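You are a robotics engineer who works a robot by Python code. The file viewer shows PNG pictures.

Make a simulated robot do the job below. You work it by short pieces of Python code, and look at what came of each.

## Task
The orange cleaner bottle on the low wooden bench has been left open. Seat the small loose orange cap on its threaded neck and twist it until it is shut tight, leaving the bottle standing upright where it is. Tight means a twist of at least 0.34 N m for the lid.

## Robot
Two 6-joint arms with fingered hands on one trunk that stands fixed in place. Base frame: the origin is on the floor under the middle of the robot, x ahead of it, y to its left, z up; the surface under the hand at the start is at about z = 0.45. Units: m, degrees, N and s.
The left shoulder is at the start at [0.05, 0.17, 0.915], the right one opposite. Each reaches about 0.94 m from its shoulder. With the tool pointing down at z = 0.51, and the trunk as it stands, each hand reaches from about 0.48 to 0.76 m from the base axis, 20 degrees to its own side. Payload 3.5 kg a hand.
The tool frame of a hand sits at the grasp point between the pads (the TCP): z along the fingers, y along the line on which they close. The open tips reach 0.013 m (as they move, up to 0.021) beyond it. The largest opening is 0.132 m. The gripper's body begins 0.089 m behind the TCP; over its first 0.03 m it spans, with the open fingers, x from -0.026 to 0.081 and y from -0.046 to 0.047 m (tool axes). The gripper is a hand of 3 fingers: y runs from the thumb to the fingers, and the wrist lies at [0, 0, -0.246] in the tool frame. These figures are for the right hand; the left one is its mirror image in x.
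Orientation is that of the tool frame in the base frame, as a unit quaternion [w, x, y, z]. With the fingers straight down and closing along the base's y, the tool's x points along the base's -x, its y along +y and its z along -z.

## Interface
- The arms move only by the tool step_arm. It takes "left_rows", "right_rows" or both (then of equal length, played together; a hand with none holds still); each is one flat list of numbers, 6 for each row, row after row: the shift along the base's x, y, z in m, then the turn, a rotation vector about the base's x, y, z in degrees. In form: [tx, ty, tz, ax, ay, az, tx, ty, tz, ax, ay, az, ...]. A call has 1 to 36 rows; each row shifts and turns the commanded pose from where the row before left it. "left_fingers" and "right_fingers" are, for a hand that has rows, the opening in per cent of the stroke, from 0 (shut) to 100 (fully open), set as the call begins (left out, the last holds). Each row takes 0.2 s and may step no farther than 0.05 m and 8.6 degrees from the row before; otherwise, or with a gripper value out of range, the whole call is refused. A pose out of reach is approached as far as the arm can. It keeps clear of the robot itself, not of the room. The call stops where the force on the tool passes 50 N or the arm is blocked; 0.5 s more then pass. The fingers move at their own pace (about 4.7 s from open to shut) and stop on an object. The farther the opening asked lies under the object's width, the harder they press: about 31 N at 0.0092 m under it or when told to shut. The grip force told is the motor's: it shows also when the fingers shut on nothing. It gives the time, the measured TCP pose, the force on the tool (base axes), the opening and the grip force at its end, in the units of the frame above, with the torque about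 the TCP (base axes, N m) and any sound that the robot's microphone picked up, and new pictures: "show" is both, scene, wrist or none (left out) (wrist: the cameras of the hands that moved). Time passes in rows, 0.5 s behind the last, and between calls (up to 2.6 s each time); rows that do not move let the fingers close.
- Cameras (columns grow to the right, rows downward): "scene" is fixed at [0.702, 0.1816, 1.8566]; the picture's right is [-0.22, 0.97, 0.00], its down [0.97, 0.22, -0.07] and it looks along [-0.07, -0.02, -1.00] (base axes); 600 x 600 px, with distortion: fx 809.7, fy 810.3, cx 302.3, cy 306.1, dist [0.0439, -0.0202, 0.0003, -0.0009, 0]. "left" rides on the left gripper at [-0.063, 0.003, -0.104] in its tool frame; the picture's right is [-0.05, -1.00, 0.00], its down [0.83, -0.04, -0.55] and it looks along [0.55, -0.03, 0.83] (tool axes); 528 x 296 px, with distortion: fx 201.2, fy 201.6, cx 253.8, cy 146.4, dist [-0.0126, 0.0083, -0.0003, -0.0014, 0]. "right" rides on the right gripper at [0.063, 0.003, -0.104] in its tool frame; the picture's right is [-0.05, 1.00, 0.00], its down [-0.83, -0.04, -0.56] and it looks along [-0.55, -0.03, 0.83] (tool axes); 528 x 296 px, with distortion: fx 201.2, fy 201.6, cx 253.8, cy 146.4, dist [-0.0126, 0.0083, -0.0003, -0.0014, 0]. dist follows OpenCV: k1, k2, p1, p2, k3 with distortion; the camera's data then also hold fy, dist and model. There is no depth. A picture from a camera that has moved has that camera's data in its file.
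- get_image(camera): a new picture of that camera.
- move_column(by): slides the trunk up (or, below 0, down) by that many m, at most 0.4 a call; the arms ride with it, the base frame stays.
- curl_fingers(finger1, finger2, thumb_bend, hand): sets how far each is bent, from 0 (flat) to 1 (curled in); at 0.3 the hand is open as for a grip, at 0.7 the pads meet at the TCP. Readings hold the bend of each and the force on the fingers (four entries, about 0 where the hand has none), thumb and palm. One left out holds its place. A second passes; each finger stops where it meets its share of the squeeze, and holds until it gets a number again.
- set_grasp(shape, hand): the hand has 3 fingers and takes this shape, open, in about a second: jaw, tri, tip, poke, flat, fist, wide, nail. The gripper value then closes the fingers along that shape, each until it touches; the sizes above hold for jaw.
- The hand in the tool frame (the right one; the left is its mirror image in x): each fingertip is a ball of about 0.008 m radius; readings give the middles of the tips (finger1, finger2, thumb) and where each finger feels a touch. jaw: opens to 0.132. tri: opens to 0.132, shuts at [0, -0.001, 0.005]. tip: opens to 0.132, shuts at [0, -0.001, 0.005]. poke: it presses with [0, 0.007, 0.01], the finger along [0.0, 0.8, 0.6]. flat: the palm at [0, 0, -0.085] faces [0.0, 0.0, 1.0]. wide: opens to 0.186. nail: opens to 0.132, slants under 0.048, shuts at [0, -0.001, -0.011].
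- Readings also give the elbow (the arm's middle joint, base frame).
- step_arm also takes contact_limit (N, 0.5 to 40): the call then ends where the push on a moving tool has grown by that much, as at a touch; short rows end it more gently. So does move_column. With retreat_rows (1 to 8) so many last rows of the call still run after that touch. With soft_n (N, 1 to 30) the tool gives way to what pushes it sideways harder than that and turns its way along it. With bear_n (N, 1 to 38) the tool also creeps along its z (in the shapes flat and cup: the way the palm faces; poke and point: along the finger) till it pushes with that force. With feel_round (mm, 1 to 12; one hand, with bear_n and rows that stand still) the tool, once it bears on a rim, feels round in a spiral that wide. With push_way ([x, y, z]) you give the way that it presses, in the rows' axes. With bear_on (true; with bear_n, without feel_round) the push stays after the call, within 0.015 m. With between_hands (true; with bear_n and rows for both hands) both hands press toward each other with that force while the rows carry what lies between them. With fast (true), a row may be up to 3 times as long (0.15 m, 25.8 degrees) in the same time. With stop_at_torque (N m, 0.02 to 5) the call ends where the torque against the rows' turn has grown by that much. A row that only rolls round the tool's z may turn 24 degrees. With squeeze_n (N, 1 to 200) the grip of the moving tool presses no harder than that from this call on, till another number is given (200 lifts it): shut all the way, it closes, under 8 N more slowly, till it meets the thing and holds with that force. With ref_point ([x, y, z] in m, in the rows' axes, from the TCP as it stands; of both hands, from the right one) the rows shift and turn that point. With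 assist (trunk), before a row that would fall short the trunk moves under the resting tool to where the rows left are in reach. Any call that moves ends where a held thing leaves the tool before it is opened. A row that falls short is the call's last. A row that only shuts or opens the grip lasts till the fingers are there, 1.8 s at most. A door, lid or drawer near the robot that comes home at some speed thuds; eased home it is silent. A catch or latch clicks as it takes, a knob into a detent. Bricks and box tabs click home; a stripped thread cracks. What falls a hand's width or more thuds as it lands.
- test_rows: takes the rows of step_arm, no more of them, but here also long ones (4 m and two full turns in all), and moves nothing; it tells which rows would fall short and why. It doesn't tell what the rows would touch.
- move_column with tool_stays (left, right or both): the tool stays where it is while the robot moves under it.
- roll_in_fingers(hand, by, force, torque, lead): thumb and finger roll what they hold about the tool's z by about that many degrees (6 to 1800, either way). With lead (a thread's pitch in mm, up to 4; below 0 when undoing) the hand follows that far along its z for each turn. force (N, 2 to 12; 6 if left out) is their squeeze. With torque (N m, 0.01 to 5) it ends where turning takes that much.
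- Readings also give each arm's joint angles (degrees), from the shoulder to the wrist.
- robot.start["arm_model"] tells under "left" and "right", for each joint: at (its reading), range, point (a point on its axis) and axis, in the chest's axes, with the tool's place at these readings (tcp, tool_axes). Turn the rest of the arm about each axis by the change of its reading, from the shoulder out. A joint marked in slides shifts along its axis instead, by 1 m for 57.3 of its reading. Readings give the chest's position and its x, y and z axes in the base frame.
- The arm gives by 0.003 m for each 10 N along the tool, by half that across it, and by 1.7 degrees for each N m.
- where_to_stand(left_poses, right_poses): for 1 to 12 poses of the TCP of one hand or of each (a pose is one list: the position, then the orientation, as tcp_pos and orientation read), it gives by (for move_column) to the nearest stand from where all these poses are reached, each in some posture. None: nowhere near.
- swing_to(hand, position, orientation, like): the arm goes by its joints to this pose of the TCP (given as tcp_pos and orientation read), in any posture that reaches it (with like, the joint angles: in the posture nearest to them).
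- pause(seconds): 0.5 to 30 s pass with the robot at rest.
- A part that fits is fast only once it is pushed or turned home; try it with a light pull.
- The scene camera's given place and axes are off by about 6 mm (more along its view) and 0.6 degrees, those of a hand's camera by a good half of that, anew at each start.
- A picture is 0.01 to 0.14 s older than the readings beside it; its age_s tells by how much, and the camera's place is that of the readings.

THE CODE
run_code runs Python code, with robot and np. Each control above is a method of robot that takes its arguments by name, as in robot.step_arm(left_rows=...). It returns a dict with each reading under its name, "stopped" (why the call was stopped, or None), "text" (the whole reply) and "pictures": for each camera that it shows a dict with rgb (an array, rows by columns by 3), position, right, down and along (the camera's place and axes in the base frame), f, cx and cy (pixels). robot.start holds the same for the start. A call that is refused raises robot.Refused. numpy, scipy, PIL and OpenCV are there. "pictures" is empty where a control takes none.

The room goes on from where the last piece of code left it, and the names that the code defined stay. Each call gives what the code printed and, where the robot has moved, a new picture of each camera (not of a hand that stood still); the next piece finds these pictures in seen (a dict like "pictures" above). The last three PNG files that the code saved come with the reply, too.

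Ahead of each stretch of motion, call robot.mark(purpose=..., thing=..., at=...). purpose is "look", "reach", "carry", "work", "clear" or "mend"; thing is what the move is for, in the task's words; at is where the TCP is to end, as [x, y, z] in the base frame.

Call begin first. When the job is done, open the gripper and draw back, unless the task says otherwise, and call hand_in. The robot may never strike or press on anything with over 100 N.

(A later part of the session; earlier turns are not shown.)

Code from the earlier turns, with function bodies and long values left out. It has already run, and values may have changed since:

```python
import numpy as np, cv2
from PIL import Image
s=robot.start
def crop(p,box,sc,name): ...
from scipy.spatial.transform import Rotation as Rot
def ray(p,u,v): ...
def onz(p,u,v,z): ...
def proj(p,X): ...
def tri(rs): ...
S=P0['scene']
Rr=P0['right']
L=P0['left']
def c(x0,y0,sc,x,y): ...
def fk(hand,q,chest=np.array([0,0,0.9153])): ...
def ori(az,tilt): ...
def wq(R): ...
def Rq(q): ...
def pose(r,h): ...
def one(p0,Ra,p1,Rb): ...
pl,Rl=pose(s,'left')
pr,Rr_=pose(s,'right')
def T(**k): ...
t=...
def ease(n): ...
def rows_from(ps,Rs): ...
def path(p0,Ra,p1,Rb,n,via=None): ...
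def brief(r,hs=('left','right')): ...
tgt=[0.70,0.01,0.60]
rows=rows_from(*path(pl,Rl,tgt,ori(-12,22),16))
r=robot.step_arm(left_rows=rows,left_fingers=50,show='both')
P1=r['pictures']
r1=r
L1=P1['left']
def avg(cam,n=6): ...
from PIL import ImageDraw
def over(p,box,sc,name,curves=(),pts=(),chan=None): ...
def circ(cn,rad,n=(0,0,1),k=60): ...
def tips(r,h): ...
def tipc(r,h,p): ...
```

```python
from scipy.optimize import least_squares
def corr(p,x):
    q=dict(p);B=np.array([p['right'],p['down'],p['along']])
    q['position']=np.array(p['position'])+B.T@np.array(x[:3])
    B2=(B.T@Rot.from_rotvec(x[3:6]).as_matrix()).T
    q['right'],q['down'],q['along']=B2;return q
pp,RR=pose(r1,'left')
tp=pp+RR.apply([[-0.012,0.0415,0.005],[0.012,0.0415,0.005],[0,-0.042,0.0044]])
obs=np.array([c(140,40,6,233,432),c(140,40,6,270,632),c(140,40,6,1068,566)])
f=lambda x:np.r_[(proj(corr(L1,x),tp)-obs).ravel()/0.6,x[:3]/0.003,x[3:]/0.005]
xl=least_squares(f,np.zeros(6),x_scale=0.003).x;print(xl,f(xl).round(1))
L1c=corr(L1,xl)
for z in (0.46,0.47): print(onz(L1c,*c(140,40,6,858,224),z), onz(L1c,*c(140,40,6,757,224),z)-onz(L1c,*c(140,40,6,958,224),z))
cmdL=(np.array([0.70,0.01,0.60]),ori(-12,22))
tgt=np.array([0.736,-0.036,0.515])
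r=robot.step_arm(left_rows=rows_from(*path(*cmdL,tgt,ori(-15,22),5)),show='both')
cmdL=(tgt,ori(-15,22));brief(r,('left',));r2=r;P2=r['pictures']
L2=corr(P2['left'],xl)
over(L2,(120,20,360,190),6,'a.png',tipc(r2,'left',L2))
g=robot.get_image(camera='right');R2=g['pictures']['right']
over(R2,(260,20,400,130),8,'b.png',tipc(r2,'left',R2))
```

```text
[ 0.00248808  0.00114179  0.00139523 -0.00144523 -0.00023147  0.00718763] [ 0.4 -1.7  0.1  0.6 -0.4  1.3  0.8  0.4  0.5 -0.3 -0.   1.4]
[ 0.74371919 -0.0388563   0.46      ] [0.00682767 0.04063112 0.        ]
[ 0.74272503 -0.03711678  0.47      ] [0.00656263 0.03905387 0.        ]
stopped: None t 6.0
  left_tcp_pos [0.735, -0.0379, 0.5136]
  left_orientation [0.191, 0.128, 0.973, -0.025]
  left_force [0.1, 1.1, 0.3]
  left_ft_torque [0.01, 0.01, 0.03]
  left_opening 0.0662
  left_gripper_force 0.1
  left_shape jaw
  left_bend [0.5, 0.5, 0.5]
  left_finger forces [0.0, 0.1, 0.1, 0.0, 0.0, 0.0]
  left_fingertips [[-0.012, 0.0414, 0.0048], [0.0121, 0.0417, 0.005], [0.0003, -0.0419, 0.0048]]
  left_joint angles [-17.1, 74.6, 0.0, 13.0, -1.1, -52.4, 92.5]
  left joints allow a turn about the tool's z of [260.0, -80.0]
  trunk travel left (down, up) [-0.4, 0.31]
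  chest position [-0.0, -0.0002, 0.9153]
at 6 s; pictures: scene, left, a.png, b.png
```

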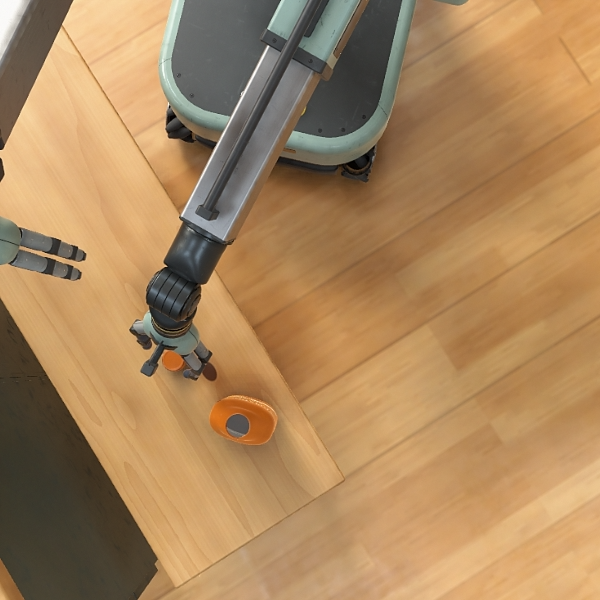

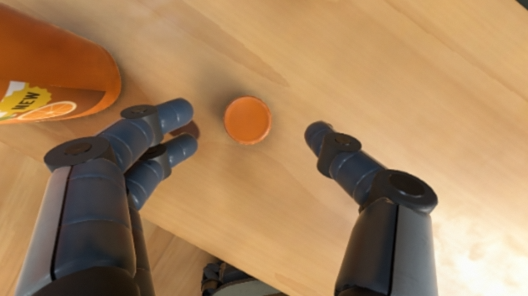

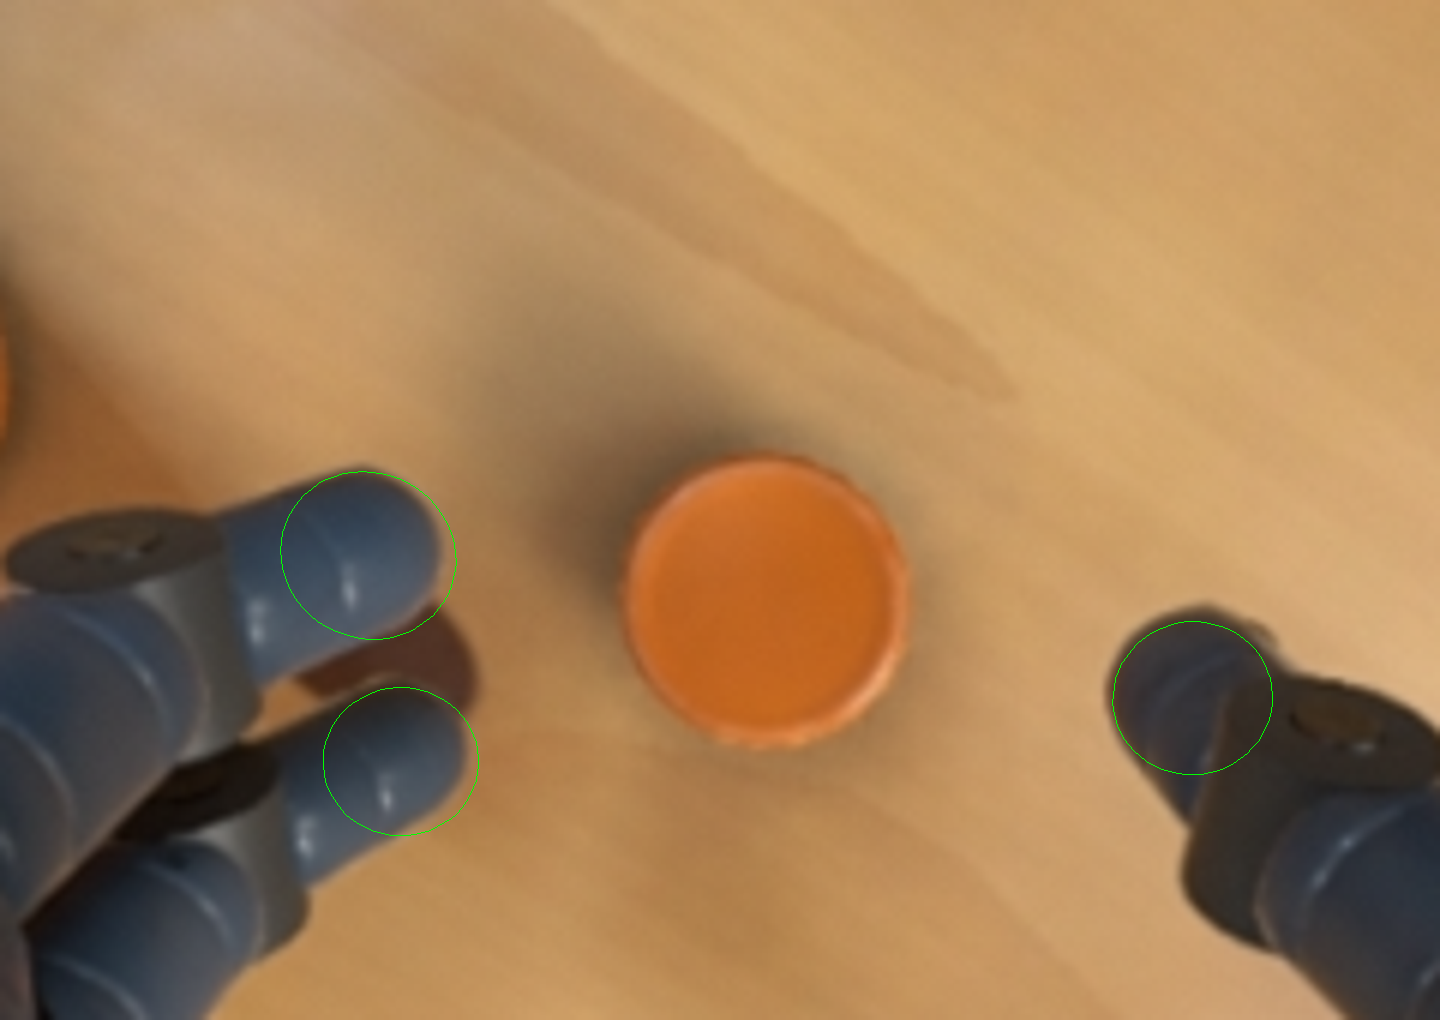

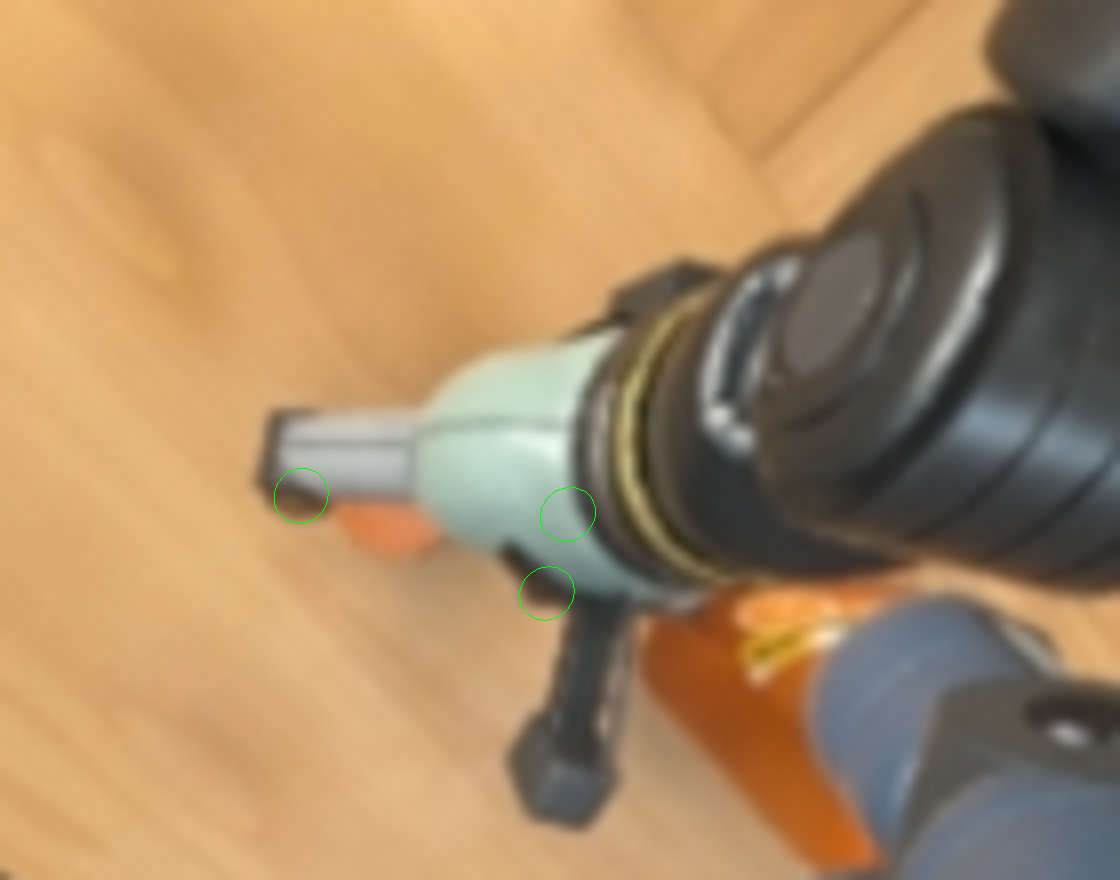

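```python
def camtool(r,p,h):
    a,R=pose(r,h);return R.inv().apply(p['position']-a).round(4),R.inv().apply(np.array([p['right'],p['down'],p['along']])).round(4)
for r_,p_ in ((s,L),(r1,P1['left']),(r2,P2['left']),(r2,seen['left'])): print(p_['position'],*camtool(r_,p_,'left'))
g=robot.get_image(camera='left');print(g['text'],g['pictures']['left']['position'])
print(tri([ray(L1c,*c(140,40,6,857,225)),ray(L2,*c(120,20,6,766,598))]))
for z in (0.455,0.46,0.465,0.47,0.475):
    print(z,onz(L2,*c(120,20,6,766,598),z),np.linalg.norm(onz(L2,*c(120,20,6,620,598),z)-onz(L2,*c(120,20,6,912,598),z)),np.linalg.norm(onz(L1c,*c(140,40,6,757,224),z)-onz(L1c,*c(140,40,6,958,224),z)))
# bench height by plane sweep on wood grain
def ortho(p,z,xs,ys):
    X,Y=np.meshgrid(xs,ys,indexing='ij');uv=proj(p,np.c_[X.ravel(),Y.ravel(),np.full(X.size,z)]).reshape(*X.shape,2).astype(np.float32)
    return cv2.remap(np.asarray(p['rgb']).astype(np.float32),uv[...,0],uv[...,1],cv2.INTER_CUBIC)
xs=np.arange(0.765,0.81,0.0007);ys=np.arange(-0.17,0.02,0.0007)
def hp(a):
    a=np.log(a.mean(2)+1);return cv2.GaussianBlur(a,(0,0),1.5)-cv2.GaussianBlur(a,(0,0),8)
for z in np.arange(0.43,0.47,0.004):
    a=hp(ortho(L1c,z,xs,ys));b=hp(ortho(L2,z,xs,ys));print(round(z,3),np.corrcoef(a[:45].ravel(),b[:45].ravel())[0,1].round(3))
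Image.fromarray(np.vstack([ortho(L1c,.45,xs,ys),ortho(L2,.45,xs,ys)]).clip(0,255).astype(np.uint8)).resize((1088,520)).save('a.png')
```

```text
[0.6171 0.3442 1.0256] [-0.0637  0.0025 -0.103 ] [[-0.0513 -0.9987 -0.001 ]
 [ 0.8317 -0.0422 -0.5536]
 [ 0.5528 -0.0293  0.8328]]
[0.7199 0.0082 0.7187] [-0.0628  0.0029 -0.1038] [[-0.0515 -0.9986  0.0026]
 [ 0.8314 -0.0443 -0.5539]
 [ 0.5533 -0.0264  0.8325]]
[ 0.7554 -0.0389  0.6343] [-0.0641  0.0043 -0.1042] [[-0.0523 -0.9986  0.001 ]
 [ 0.8307 -0.0441 -0.555 ]
 [ 0.5543 -0.0282  0.8318]]
[ 0.7554 -0.0389  0.6343] [-0.0641  0.0043 -0.1042] [[-0.0523 -0.9986  0.001 ]
 [ 0.8307 -0.0441 -0.555 ]
 [ 0.5543 -0.0282  0.8318]]
taken [ 0.7554 -0.0389  0.6343]
(array([ 0.74283077, -0.03675005,  0.46973846]), [np.float64(0.0003006743852302339), np.float64(0.0003006743852302945)])
0.455 [ 0.74212358 -0.03615564  0.455     ] 0.042785154835801247 0.04200046575403163
0.46 [ 0.74244288 -0.03629316  0.46      ] 0.04158472498433262 0.041200784733848334
0.465 [ 0.74276219 -0.03643069  0.465     ] 0.040384295132863963 0.04040110371366501
0.47 [ 0.7430815  -0.03656821  0.47      ] 0.039183865281395336 0.03960142269348169
0.475 [ 0.7434008  -0.03670574  0.475     ] 0.03798343542992668 0.0388017416732984
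0.43 0.311
0.434 0.385
0.438 0.449
0.442 0.485
0.446 0.485
0.45 0.463
0.454 0.423
code8:15: RuntimeWarning: invalid value encountered in log
  a=np.log(a.mean(2)+1);return cv2.GaussianBlur(a,(0,0),1.5)-cv2.GaussianBlur(a,(0,0),8)
0.458 nan
0.462 nan
0.466 nan
at 6 s; pictures: a.png
```

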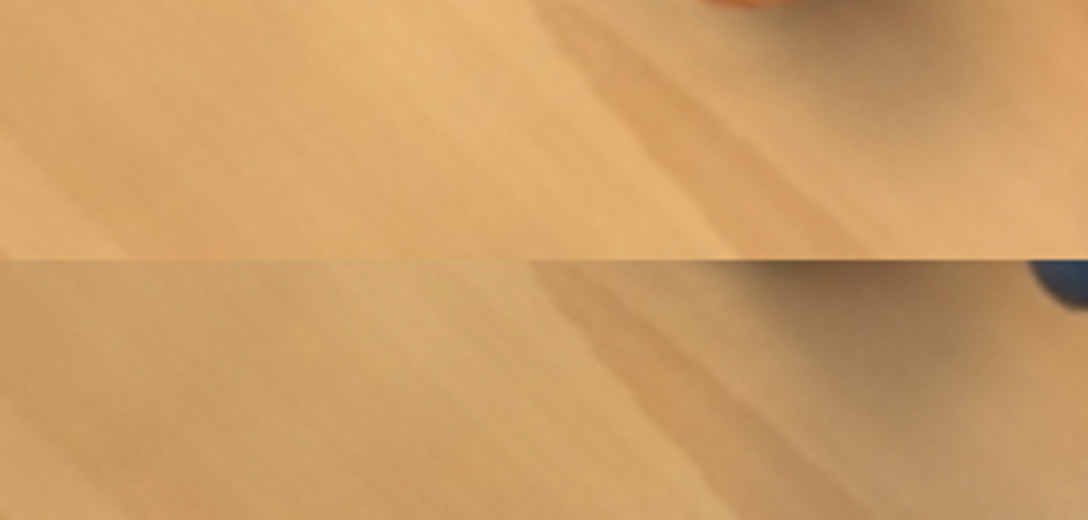

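```python
CAP=np.array([0.743,-0.0366]);AZ=-15;TL=20
hv=np.array([np.cos(np.radians(AZ)),np.sin(np.radians(AZ))]);yv=np.array([-hv[1],hv[0]])
xy=CAP-0.0048*np.sin(np.radians(TL))*hv-0.001*yv
ps,Rs=path(*cmdL,np.r_[xy,0.474],ori(AZ,TL),4)
r=robot.step_arm(left_rows=rows_from(ps,Rs),left_fingers=40)
print(r['stopped'],r['left_tcp_pos'],r['left_force'],r['left_finger forces'])
r=robot.step_arm(left_rows=[0,0,-0.001,0,0,0]*14,contact_limit=2.0,show='both')
brief(r,('left',));r3=r;L3=corr(r['pictures']['left'],xl);print(r['pictures']['left']['position'])
over(L3,(140,50,360,210),6,'a.png',tipc(r3,'left',L3)+[(circ(np.r_[CAP,0.467],0.02),'cyan')])
```

```text
None [0.7398, -0.0373, 0.4727] [-0.1, -0.3, -0.7] [0.0, 0.0, 0.0, 0.1, 0.0, 0.0]
stopped: stopped in row 7 (left hand): the force on the tool changed by as much as was asked; the commanded pose now lies on the row's line, as far along as the tool got t 9.2
  left_tcp_pos [0.7409, -0.0374, 0.4696]
  left_orientation [0.172, 0.128, 0.976, -0.021]
  left_force [-0.4, -0.5, 1.0]
  left_ft_torque [0.01, 0.03, 0.01]
  left_opening 0.0519
  left_gripper_force 0.0
  left_shape jaw
  left_bend [0.54, 0.54, 0.54]
  left_finger forces [0.0, 0.3, 0.0, 0.0, 0.1, 0.0]
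  left_fingertips [[-0.012, 0.0334, 0.0066], [0.0114, 0.0343, 0.0043], [0.0002, -0.0349, 0.0033]]
  left_joint angles [-16.9, 71.5, 0.0, 14.4, -1.1, -51.4, 92.4]
  left joints allow a turn about the tool's z of [260.0, -80.0]
  trunk travel left (down, up) [-0.4, 0.31]
  chest position [-0.0, -0.0002, 0.9152]
  stopped in row 7 (left hand) the force on the tool changed by as much as was asked; the commanded pose now lies on the row's line, as far along as the tool got
[ 0.7659 -0.0403  0.5892]
at 9 s; pictures: scene, left, a.png
```

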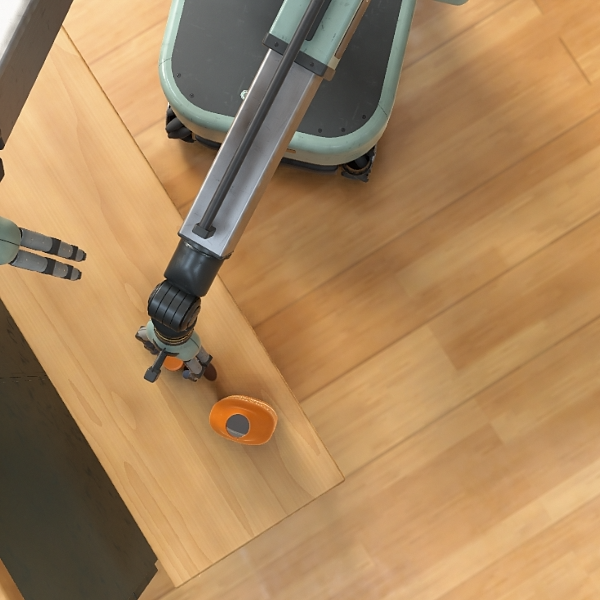

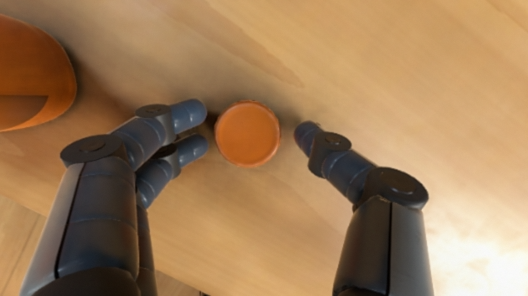

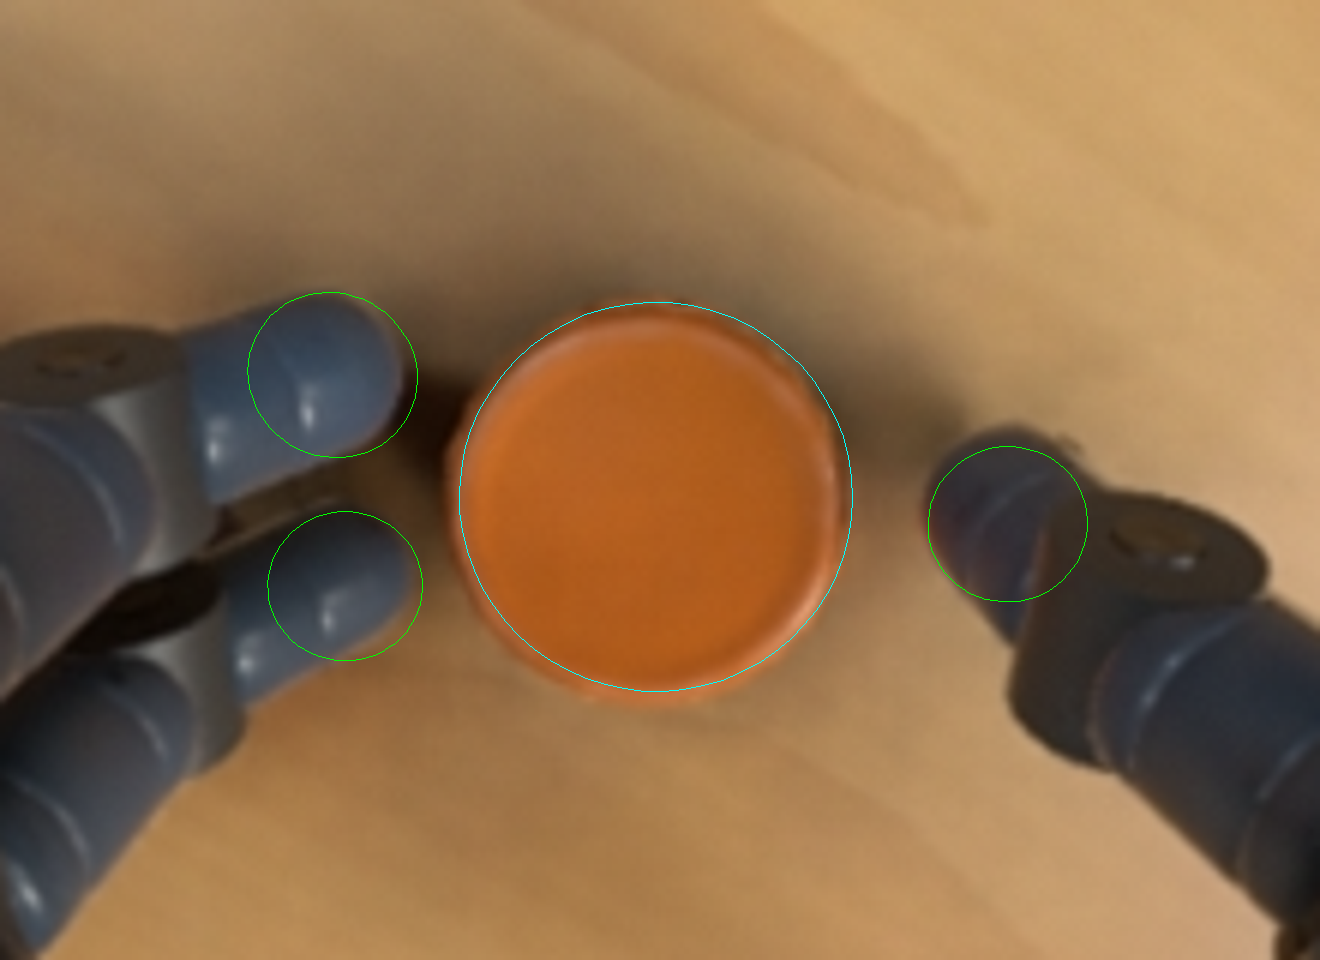

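```python
r=robot.step_arm(left_rows=[0,0,0,0,0,0]*2,left_fingers=0,squeeze_n=12,show='both')
brief(r,('left',));r4=r;L4=corr(r['pictures']['left'],xl);print(r['pictures']['left']['position'])
over(L4,(140,50,360,210),6,'a.png',tipc(r4,'left',L4)+[(circ(np.r_[CAP,0.467],0.02),'cyan')])
```

```text
stopped: None t 10.8
  left_tcp_pos [0.741, -0.0374, 0.4696]
  left_orientation [0.172, 0.128, 0.976, -0.022]
  left_force [0.4, -0.5, 0.6]
  left_mean force [-0.07, 0.0, 0.53]
  left_ft_torque [-0.04, -0.02, -0.01]
  left_opening 0.0327
  left_gripper_force 11.8
  left_shape jaw
  left_bend [0.61, 0.6, 0.6]
  left_finger forces [6.2, 4.5, 0.0, 0.0, 10.6, 0.1]
  left_fingertips [[-0.0111, 0.0226, 0.0047], [0.0114, 0.0246, 0.005], [0.0005, -0.0248, 0.0042]]
  left_touch [[-0.0098, 0.017, 0.0041], [0.0091, 0.0199, 0.006], [0.0009, -0.0188, 0.004]]
  left_joint angles [-16.9, 71.4, 0.0, 14.4, -1.0, -51.4, 92.3]
  left joints allow a turn about the tool's z of [260.0, -80.0]
  trunk travel left (down, up) [-0.4, 0.31]
  chest position [-0.0, -0.0002, 0.9153]
[ 0.7659 -0.0402  0.5892]
at 11 s; pictures: scene, left, a.png
```

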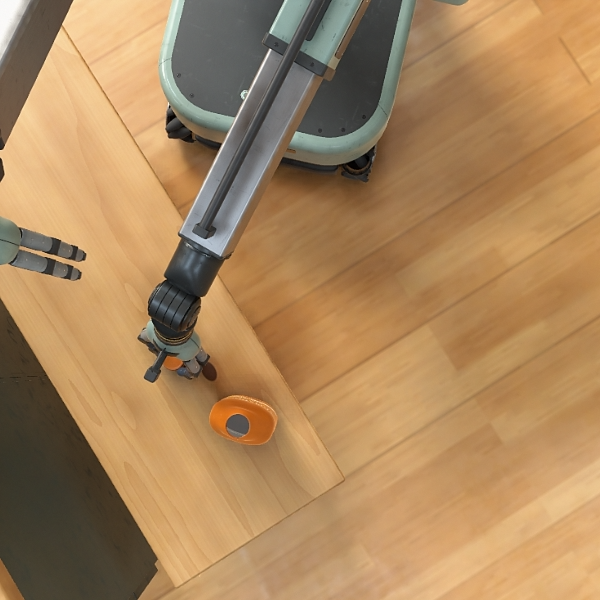

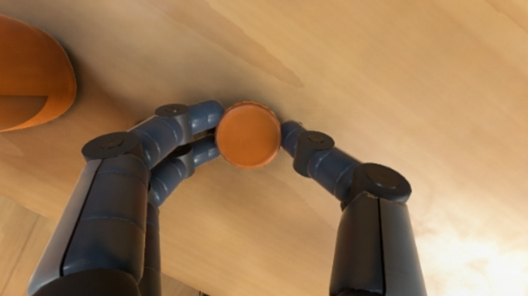

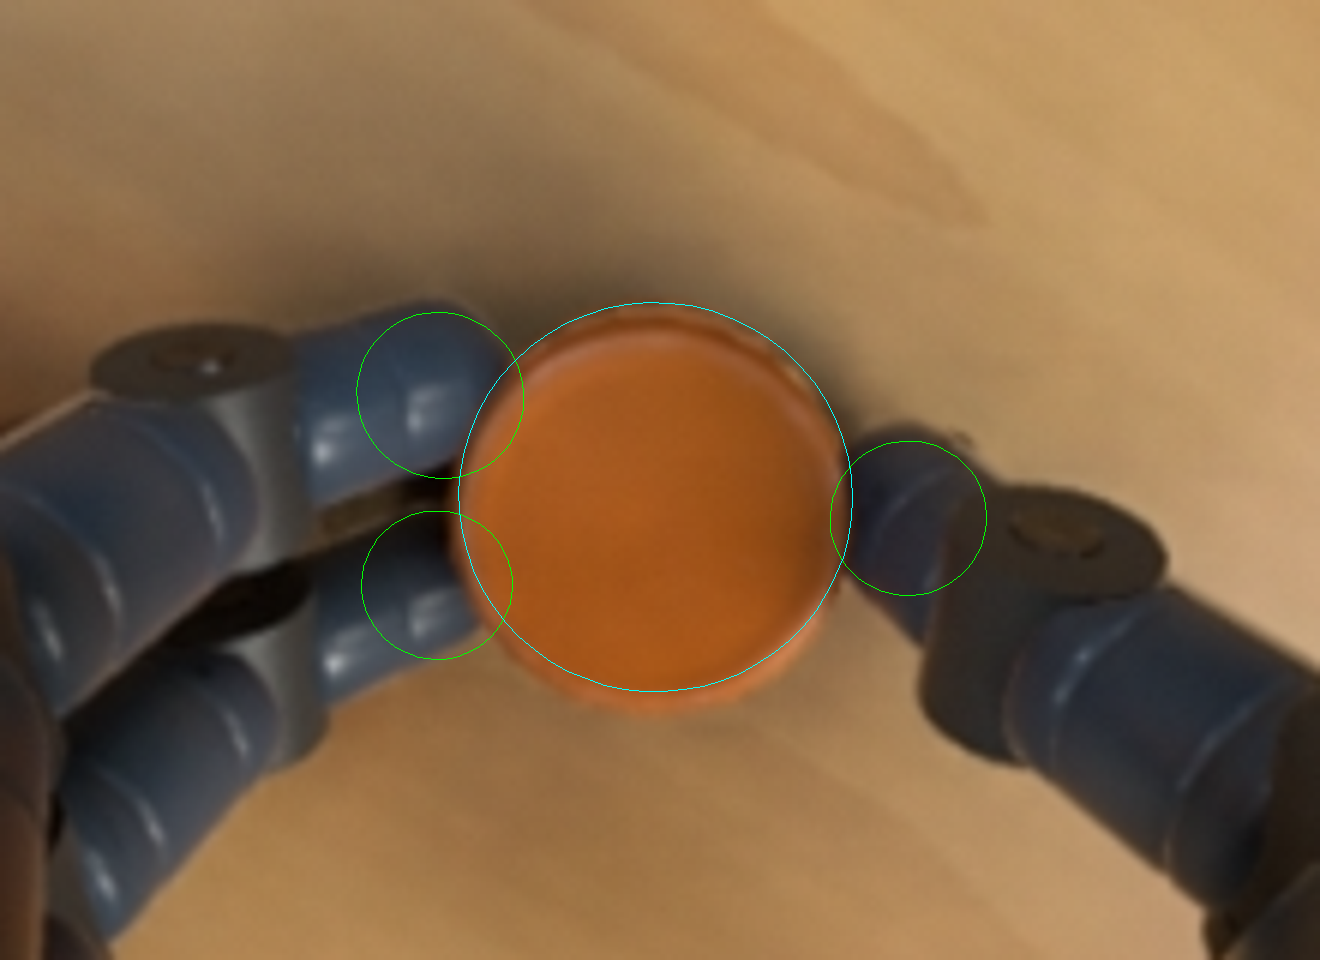

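```python
def ik(hand,p,R,q0):
    idx=[0,1,3,4,5,6]
    def f(x):
        q=np.zeros(7);q[idx]=x;a,B=fk(hand,q);return np.r_[(a-p)*100,(B*R.inv()).as_rotvec()*20,(x-np.array(q0)[idx])*1e-4]
    x=least_squares(f,np.array(q0)[idx]).x;q=np.zeros(7);q[idx]=x;return q
def iks(hand,ps,Rs,q0):
    out=[]
    for p,R in zip(ps,Rs): q0=ik(hand,p,R,q0);out.append(q0)
    return np.array(out)
SH={'left':np.array([0.05,0.17,0.915]),'right':np.array([0.05,-0.17,0.915])}
def body(h,p,R):
    w=p+R.apply([0,0,-0.246]);sx=1 if h=='right' else -1
    B=[(SH[h]+(w-SH[h])*t,0.06) for t in np.linspace(0.2,1,12)]+[(p+R.apply([0,0,z]),0.047) for z in(-0.2,-0.16,-0.12)]
    B+=[(p+R.apply([0,y,z]),0.025) for y in(-0.065,0.065) for z in(-0.05,0)]+[(p+R.apply([sx*0.068,0,-0.11]),0.02)]
    return B
def clear(a,b): return min(np.linalg.norm(p-q)-r1_-r2_ for p,r1_ in body('left',*a) for q,r2_ in body('right',*b))
cmdL=(np.array([0.7411,-0.0372,0.4696]),ori(-15,20))
N=24
tL=np.array([0.755,0.085,0.80]);RL=ori(15,20)
psL,RsL=path(*cmdL,tL,RL,17,via=[0.725,-0.04,0.80]);psL+= [psL[-1]]*(N-17);RsL+=[RsL[-1]]*(N-17)
tR=np.array([0.715,0.108,0.58]);RR_=ori(0,88)
psR,RsR=path(pr,Rr_,tR,RR_,N,via=[0.60,-0.13,0.58])
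qs=iks('right',psR,RsR,s['right_joint angles']);ql=iks('left',psL,RsL,r4['left_joint angles'])
np.set_printoptions(suppress=True,linewidth=160)
for i in range(N+1): print(psR[i].round(3),qs[i].round(0),ql[i].round(0),round(clear((psL[i],RsL[i]),(psR[i],RsR[i])),3))
print(robot.test_rows(left_rows=rows_from(psL,RsL),right_rows=rows_from(psR,RsR))['text'])
for uv in [(583,130),(570,185),(520,208),(440,218),(385,210)]: print(onz(L1c,*c(0,0,3,*uv),0.458))
```

```text
[ 0.644 -0.181  0.898] [   1.  111.    0.   12.   -0. -111.  -91.] [-17.  71.   0.  14.  -1. -51.  92.] 0.132
[ 0.643 -0.179  0.886] [   1.  110.    0.   12.    0. -109.  -91.] [-17.  73.   0.  14.  -1. -53.  93.] 0.106
[ 0.641 -0.176  0.871] [   1.  109.    0.   11.    0. -105.  -91.] [-17.  75.   0.  14.  -2. -55.  95.] 0.074
[ 0.639 -0.172  0.854] [   0.  108.    0.   10.    0. -102.  -90.] [-17.  77.   0.  13.  -2. -57.  97.] 0.036
[ 0.637 -0.168  0.834] [ -0. 106.   0.   9.  -0. -97. -90.] [-17.  80.   0.  13.  -3. -60.  99.] 0.004
[ 0.635 -0.162  0.813] [ -1. 104.   0.   7.  -0. -92. -89.] [-17.  83.   0.  12.  -4. -63. 101.] -0.002
[ 0.633 -0.155  0.79 ] [ -2. 102.   0.   6.  -0. -86. -88.] [-17.  86.   0.  12.  -4. -67. 103.] 0.001
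[ 0.632 -0.147  0.767] [ -3.  99.   0.   5.  -1. -79. -87.] [-17.  89.   0.  12.  -5. -70. 105.] 0.019
[ 0.632 -0.137  0.744] [ -4.  96.   0.   4.  -2. -71. -86.] [-17.  92.   0.  12.  -5. -73. 106.] 0.035
[ 0.632 -0.126  0.721] [ -6.  92.   0.   3.  -3. -63. -84.] [-16.  94.   0.  12.  -6. -75. 108.] 0.037
[ 0.634 -0.113  0.699] [ -7.  88.   0.   2.  -5. -54. -81.] [-15.  96.   0.  12.  -7. -77. 109.] 0.048
[ 0.636 -0.099  0.678] [ -9.  84.   0.   1.  -8. -46. -77.] [-15.  98.   0.  12.  -7. -79. 111.] 0.068
[ 0.64  -0.083  0.66 ] [-12.  79.   0.   1. -14. -37. -71.] [-14.  99.   0.  12.  -7. -80. 112.] 0.089
[ 0.644 -0.066  0.643] [-14.  75.   0.   1. -22. -29. -61.] [-13. 100.   0.  12.  -8. -81. 113.] 0.111
[ 0.65  -0.049  0.628] [-17.  71.   0.   1. -37. -23. -45.] [-12. 100.   0.  13.  -8. -82. 113.] 0.126
[ 0.656 -0.031  0.616] [-19.  68.   0.   2. -58. -20. -23.] [-11. 100.   0.  13.  -8. -82. 114.] 0.135
[ 0.663 -0.012  0.606] [-22.  65.   0.   3. -80. -20.  -0.] [-10. 100.   0.  13.  -8. -82. 114.] 0.14
[0.67  0.007 0.597] [-24.  63.   0.   4. -97. -22.  18.] [-10. 100.   0.  13.  -8. -82. 115.] 0.143
[0.677 0.025 0.591] [ -26.   61.    0.    5. -108.  -26.   29.] [-10. 100.   0.  13.  -8. -82. 115.] 0.143
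[0.685 0.043 0.587] [ -28.   59.    0.    6. -115.  -30.   36.] [-10. 100.   0.  13.  -8. -82. 115.] 0.143
[0.692 0.059 0.584] [ -30.   58.    0.    7. -120.  -34.   41.] [-10. 100.   0.  13.  -8. -82. 115.] 0.142
[0.699 0.074 0.582] [ -31.   58.    0.    8. -123.  -37.   44.] [-10. 100.   0.  13.  -8. -82. 115.] 0.141
[0.705 0.088 0.581] [ -32.   57.    0.    9. -125.  -40.   46.] [-10. 100.   0.  13.  -8. -82. 115.] 0.139
[0.711 0.099 0.58 ] [ -33.   57.    0.   10. -126.  -42.   47.] [-10. 100.   0.  13.  -8. -82. 115.] 0.138
[0.715 0.108 0.58 ] [ -34.   57.    0.   10. -128.  -44.   48.] [-10. 100.   0.  13.  -8. -82. 115.] 0.137
right hand would fall short: row 22, 23, 24 (row 22: the arm would meet the robot's body; short by 0.009 m and 2.0 degrees; the last pose is in reach with the trunk moved by -0.05 m; with assist the robot looks for a place from which the rows are in reach)
left fingertips at the last pose, as now bent (base frame): [[0.761, 0.11, 0.799], [0.739, 0.106, 0.791], [0.762, 0.061, 0.796]]
right fingertips at the last pose, as now bent (base frame): [[0.72, 0.182, 0.569], [0.721, 0.182, 0.593], [0.72, 0.033, 0.581]]
[0.79961665 0.05934402 0.458     ]
[0.78054969 0.06915559 0.458     ]
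[0.77539726 0.09103659 0.458     ]
[0.77707918 0.12373888 0.458     ]
[0.78372818 0.14458149 0.458     ]
at 11 s; pictures: scene
```

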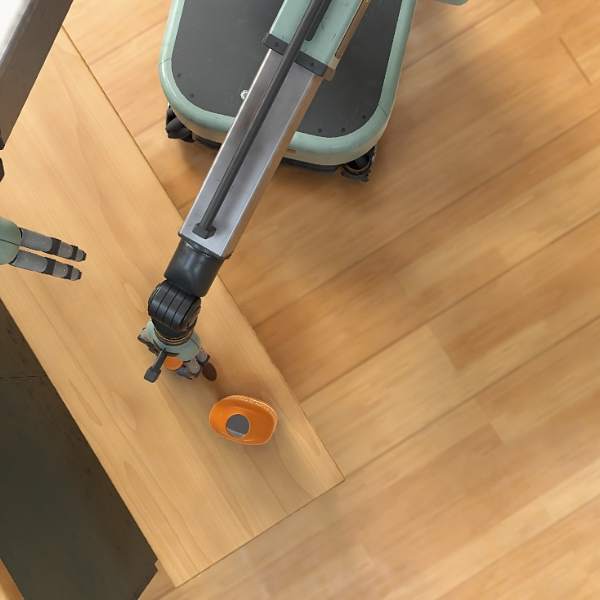

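```python
N=25
tL=np.array([0.755,0.10,0.80]);RL=ori(12,20)
psL,RsL=path(*cmdL,tL,RL,16,via=[0.715,-0.01,0.72]);psL+= [psL[-1]]*(N-16);RsL+=[RsL[-1]]*(N-16)
tR=np.array([0.735,0.106,0.59]);RR_=ori(0,84)
psR,RsR=path(pr,Rr_,tR,RR_,N-2,via=[0.615,-0.19,0.59]);psR=[psR[0]]*2+psR;RsR=[RsR[0]]*2+RsR
qs=iks('right',psR,RsR,s['right_joint angles']);ql=iks('left',psL,RsL,r4['left_joint angles'])
for i in range(N+1): print(psR[i].round(3),qs[i].round(0),psL[i].round(3),round(clear((psL[i],RsL[i]),(psR[i],RsR[i])),3))
print(robot.test_rows(left_rows=rows_from(psL,RsL),right_rows=rows_from(psR,RsR))['text'])
xs=np.arange(0.74,0.88,0.00015);ys=np.arange(0.03,0.19,0.00015)
im=Image.fromarray(ortho(S,.6,xs,ys).clip(0,255).astype(np.uint8));d=ImageDraw.Draw(im)
for x in np.arange(0.74,0.88,0.02): d.line([(0,(x-.74)/.00015),(2000,(x-.74)/.00015)],fill='blue');d.text((2,(x-.74)/.00015),'%.2f'%x)
for y in np.arange(0.04,0.19,0.02): d.line([((y-.03)/.00015,0),((y-.03)/.00015,2000)],fill='blue');d.text(((y-.03)/.00015,12),'%.2f'%y)
im.save('a.png')
```

```text
[ 0.644 -0.181  0.898] [   1.  111.    0.   12.   -0. -111.  -91.] [ 0.741 -0.037  0.47 ] 0.132
[ 0.644 -0.181  0.898] [   1.  111.    0.   12.   -0. -111.  -91.] [ 0.74  -0.035  0.485] 0.12
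[ 0.644 -0.181  0.898] [   1.  111.    0.   12.   -0. -111.  -91.] [ 0.738 -0.033  0.505] 0.106
[ 0.643 -0.181  0.886] [   1.  110.    0.   12.    0. -109.  -91.] [ 0.736 -0.029  0.53 ] 0.078
[ 0.642 -0.181  0.871] [   1.  109.    0.   11.    0. -105.  -91.] [ 0.734 -0.024  0.558] 0.05
[ 0.641 -0.18   0.853] [   1.  108.    0.   10.    0. -101.  -91.] [ 0.732 -0.018  0.588] 0.03
[ 0.64  -0.179  0.833] [  1. 106.   0.   9.   0. -97. -91.] [ 0.731 -0.01   0.618] 0.029
[ 0.639 -0.176  0.811] [  1. 104.   0.   7.   0. -91. -91.] [ 0.731 -0.     0.649] 0.035
[ 0.638 -0.172  0.788] [  0. 102.   0.   6.   0. -85. -90.] [0.732 0.011 0.677] 0.057
[ 0.639 -0.166  0.764] [ -0.  99.   0.   5.  -0. -78. -90.] [0.733 0.023 0.704] 0.049
[ 0.64  -0.159  0.741] [ -1.  96.   0.   4.  -1. -70. -89.] [0.736 0.036 0.727] 0.059
[ 0.642 -0.149  0.718] [ -3.  92.   0.   3.  -1. -62. -87.] [0.739 0.049 0.747] 0.076
[ 0.646 -0.136  0.696] [ -4.  88.   0.   2.  -3. -53. -85.] [0.742 0.062 0.764] 0.092
[ 0.65  -0.122  0.676] [ -6.  84.   0.   2.  -6. -44. -81.] [0.746 0.074 0.777] 0.111
[ 0.655 -0.105  0.658] [ -9.  79.   0.   1. -10. -36. -75.] [0.75  0.084 0.787] 0.127
[ 0.661 -0.086  0.643] [-11.  75.   0.   2. -18. -28. -66.] [0.753 0.093 0.795] 0.141
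[ 0.668 -0.066  0.629] [-14.  72.   0.   2. -32. -22. -51.] [0.755 0.1   0.8  ] 0.152
[ 0.676 -0.045  0.618] [-17.  69.   0.   3. -53. -18. -29.] [0.755 0.1   0.8  ] 0.153
[ 0.685 -0.022  0.609] [-20.  66.   0.   4. -76. -18.  -5.] [0.755 0.1   0.8  ] 0.151
[0.693 0.    0.602] [-22.  64.   0.   5. -94. -20.  13.] [0.755 0.1   0.8  ] 0.15
[0.702 0.022 0.597] [ -25.   63.    0.    6. -105.  -24.   25.] [0.755 0.1   0.8  ] 0.147
[0.71  0.043 0.594] [ -27.   62.    0.    7. -112.  -28.   32.] [0.755 0.1   0.8  ] 0.144
[0.717 0.062 0.592] [ -29.   61.    0.    8. -116.  -31.   37.] [0.755 0.1   0.8  ] 0.141
[0.724 0.079 0.591] [ -30.   60.    0.    9. -119.  -34.   39.] [0.755 0.1   0.8  ] 0.139
[0.73  0.094 0.59 ] [ -31.   60.    0.   10. -121.  -37.   41.] [0.755 0.1   0.8  ] 0.137
[0.735 0.106 0.59 ] [ -32.   60.    0.   10. -122.  -39.   42.] [0.755 0.1   0.8  ] 0.135
every row is in reach
left fingertips at the last pose, as now bent (base frame): [[0.763, 0.125, 0.799], [0.74, 0.122, 0.791], [0.761, 0.076, 0.796]]
right fingertips at the last pose, as now bent (base frame): [[0.739, 0.18, 0.578], [0.742, 0.18, 0.602], [0.74, 0.031, 0.59]]
at 11 s; pictures: scene, a.png
```

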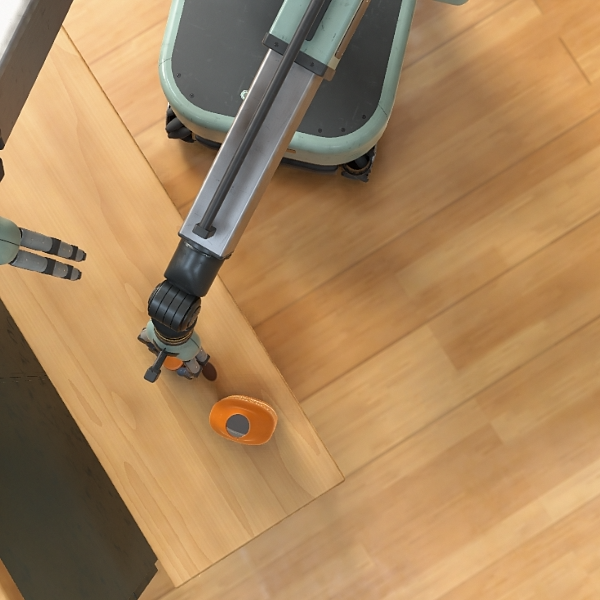

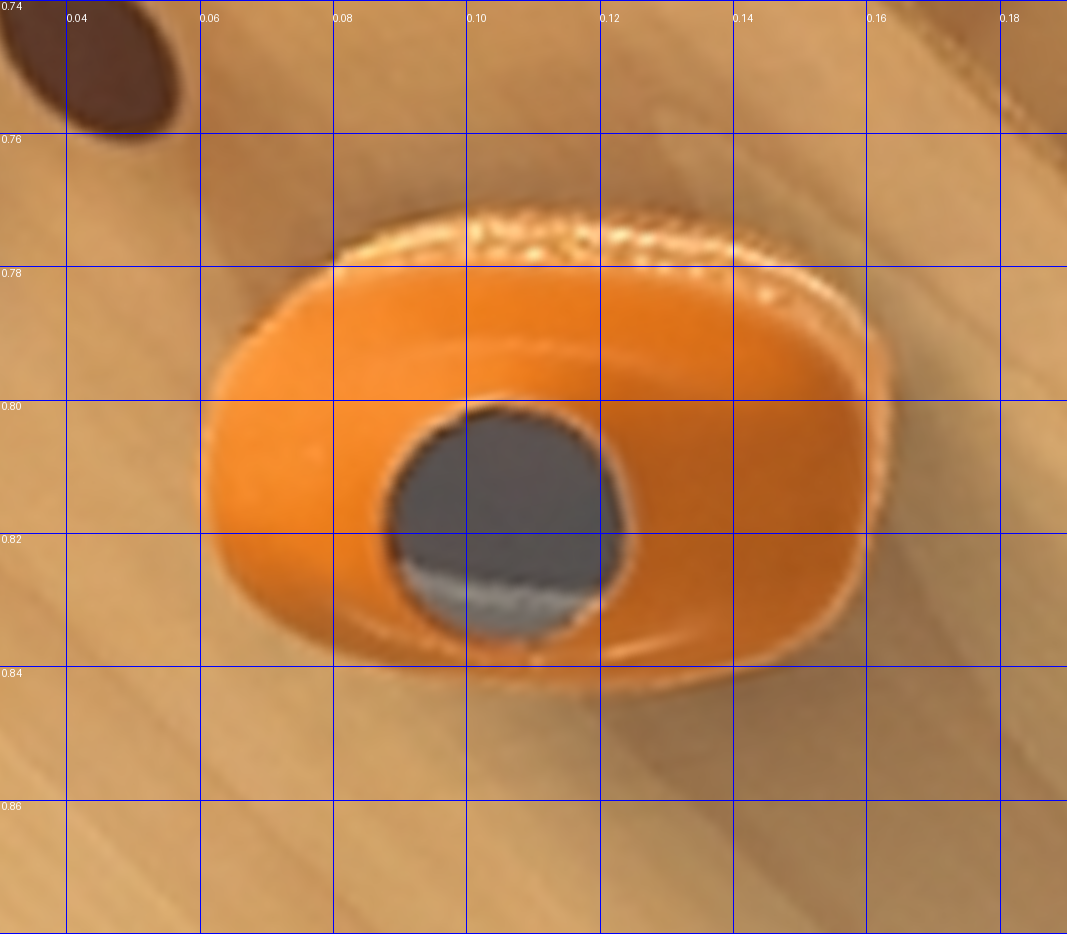

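```python
robot.mark(purpose='carry',thing='small loose orange cap',at=[0.808,0.11,0.73])
r=robot.step_arm(left_rows=rows_from(psL,RsL),right_rows=rows_from(psR,RsR),show='both')
cmdL=(tL,RL);cmdR=(tR,RR_)
brief(r);r5=r;P5=r['pictures'];L5=corr(P5['left'],xl);R5=P5['right']
over(L5,(120,0,380,200),5,'a.png')
over(R5,(0,0,528,296),3,'b.png',tipc(r5,'right',R5)+tipc(r5,'left',R5))
```

```text
stopped: None t 17.0
  left_tcp_pos [0.7549, 0.1003, 0.799]
  left_orientation [0.173, -0.103, 0.979, 0.018]
  left_force [0.3, -0.3, -0.3]
  left_ft_torque [0.0, 0.0, 0.04]
  left_opening 0.0327
  left_gripper_force 11.8
  left_shape jaw
  left_bend [0.61, 0.6, 0.6]
  left_finger forces [6.2, 4.4, 0.0, 0.1, 10.6, 0.0]
  left_fingertips [[-0.0111, 0.0226, 0.0047], [0.0114, 0.0246, 0.005], [0.0005, -0.0248, 0.0042]]
  left_touch [[-0.0102, 0.0183, 0.0051], [0.0079, 0.0197, 0.0062], [0.001, -0.0179, 0.004]]
  left_joint angles [-8.1, 100.6, 0.0, 12.5, -6.8, -81.6, 109.9]
  left joints allow a turn about the tool's z of [280.0, -60.0]
  right_tcp_pos [0.7364, 0.1062, 0.591]
  right_orientation [0.668, 0.0, 0.744, 0.001]
  right_force [-0.8, 0.3, 0.0]
  right_ft_torque [-0.01, -0.01, 0.04]
  right_opening 0.1321
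  right_gripper_force 0.1
  right_shape jaw
  right_bend [0.3, 0.3, 0.3]
  right_finger forces [0.0, 0.0, 0.0, 0.0, 0.0, 0.0]
  right_fingertips [[0.0121, 0.0738, 0.005], [-0.0115, 0.074, 0.0049], [0.0006, -0.0745, 0.0042]]
  right_joint angles [-31.9, 60.3, 0.0, 10.2, -121.9, -38.2, 42.3]
  right joints allow a turn about the tool's z of [130.0, -210.0]
  trunk travel left (down, up) [-0.4, 0.31]
  chest position [-0.0001, 0.0002, 0.9153]
at 17 s; pictures: scene, right, left, a.png, b.png
```

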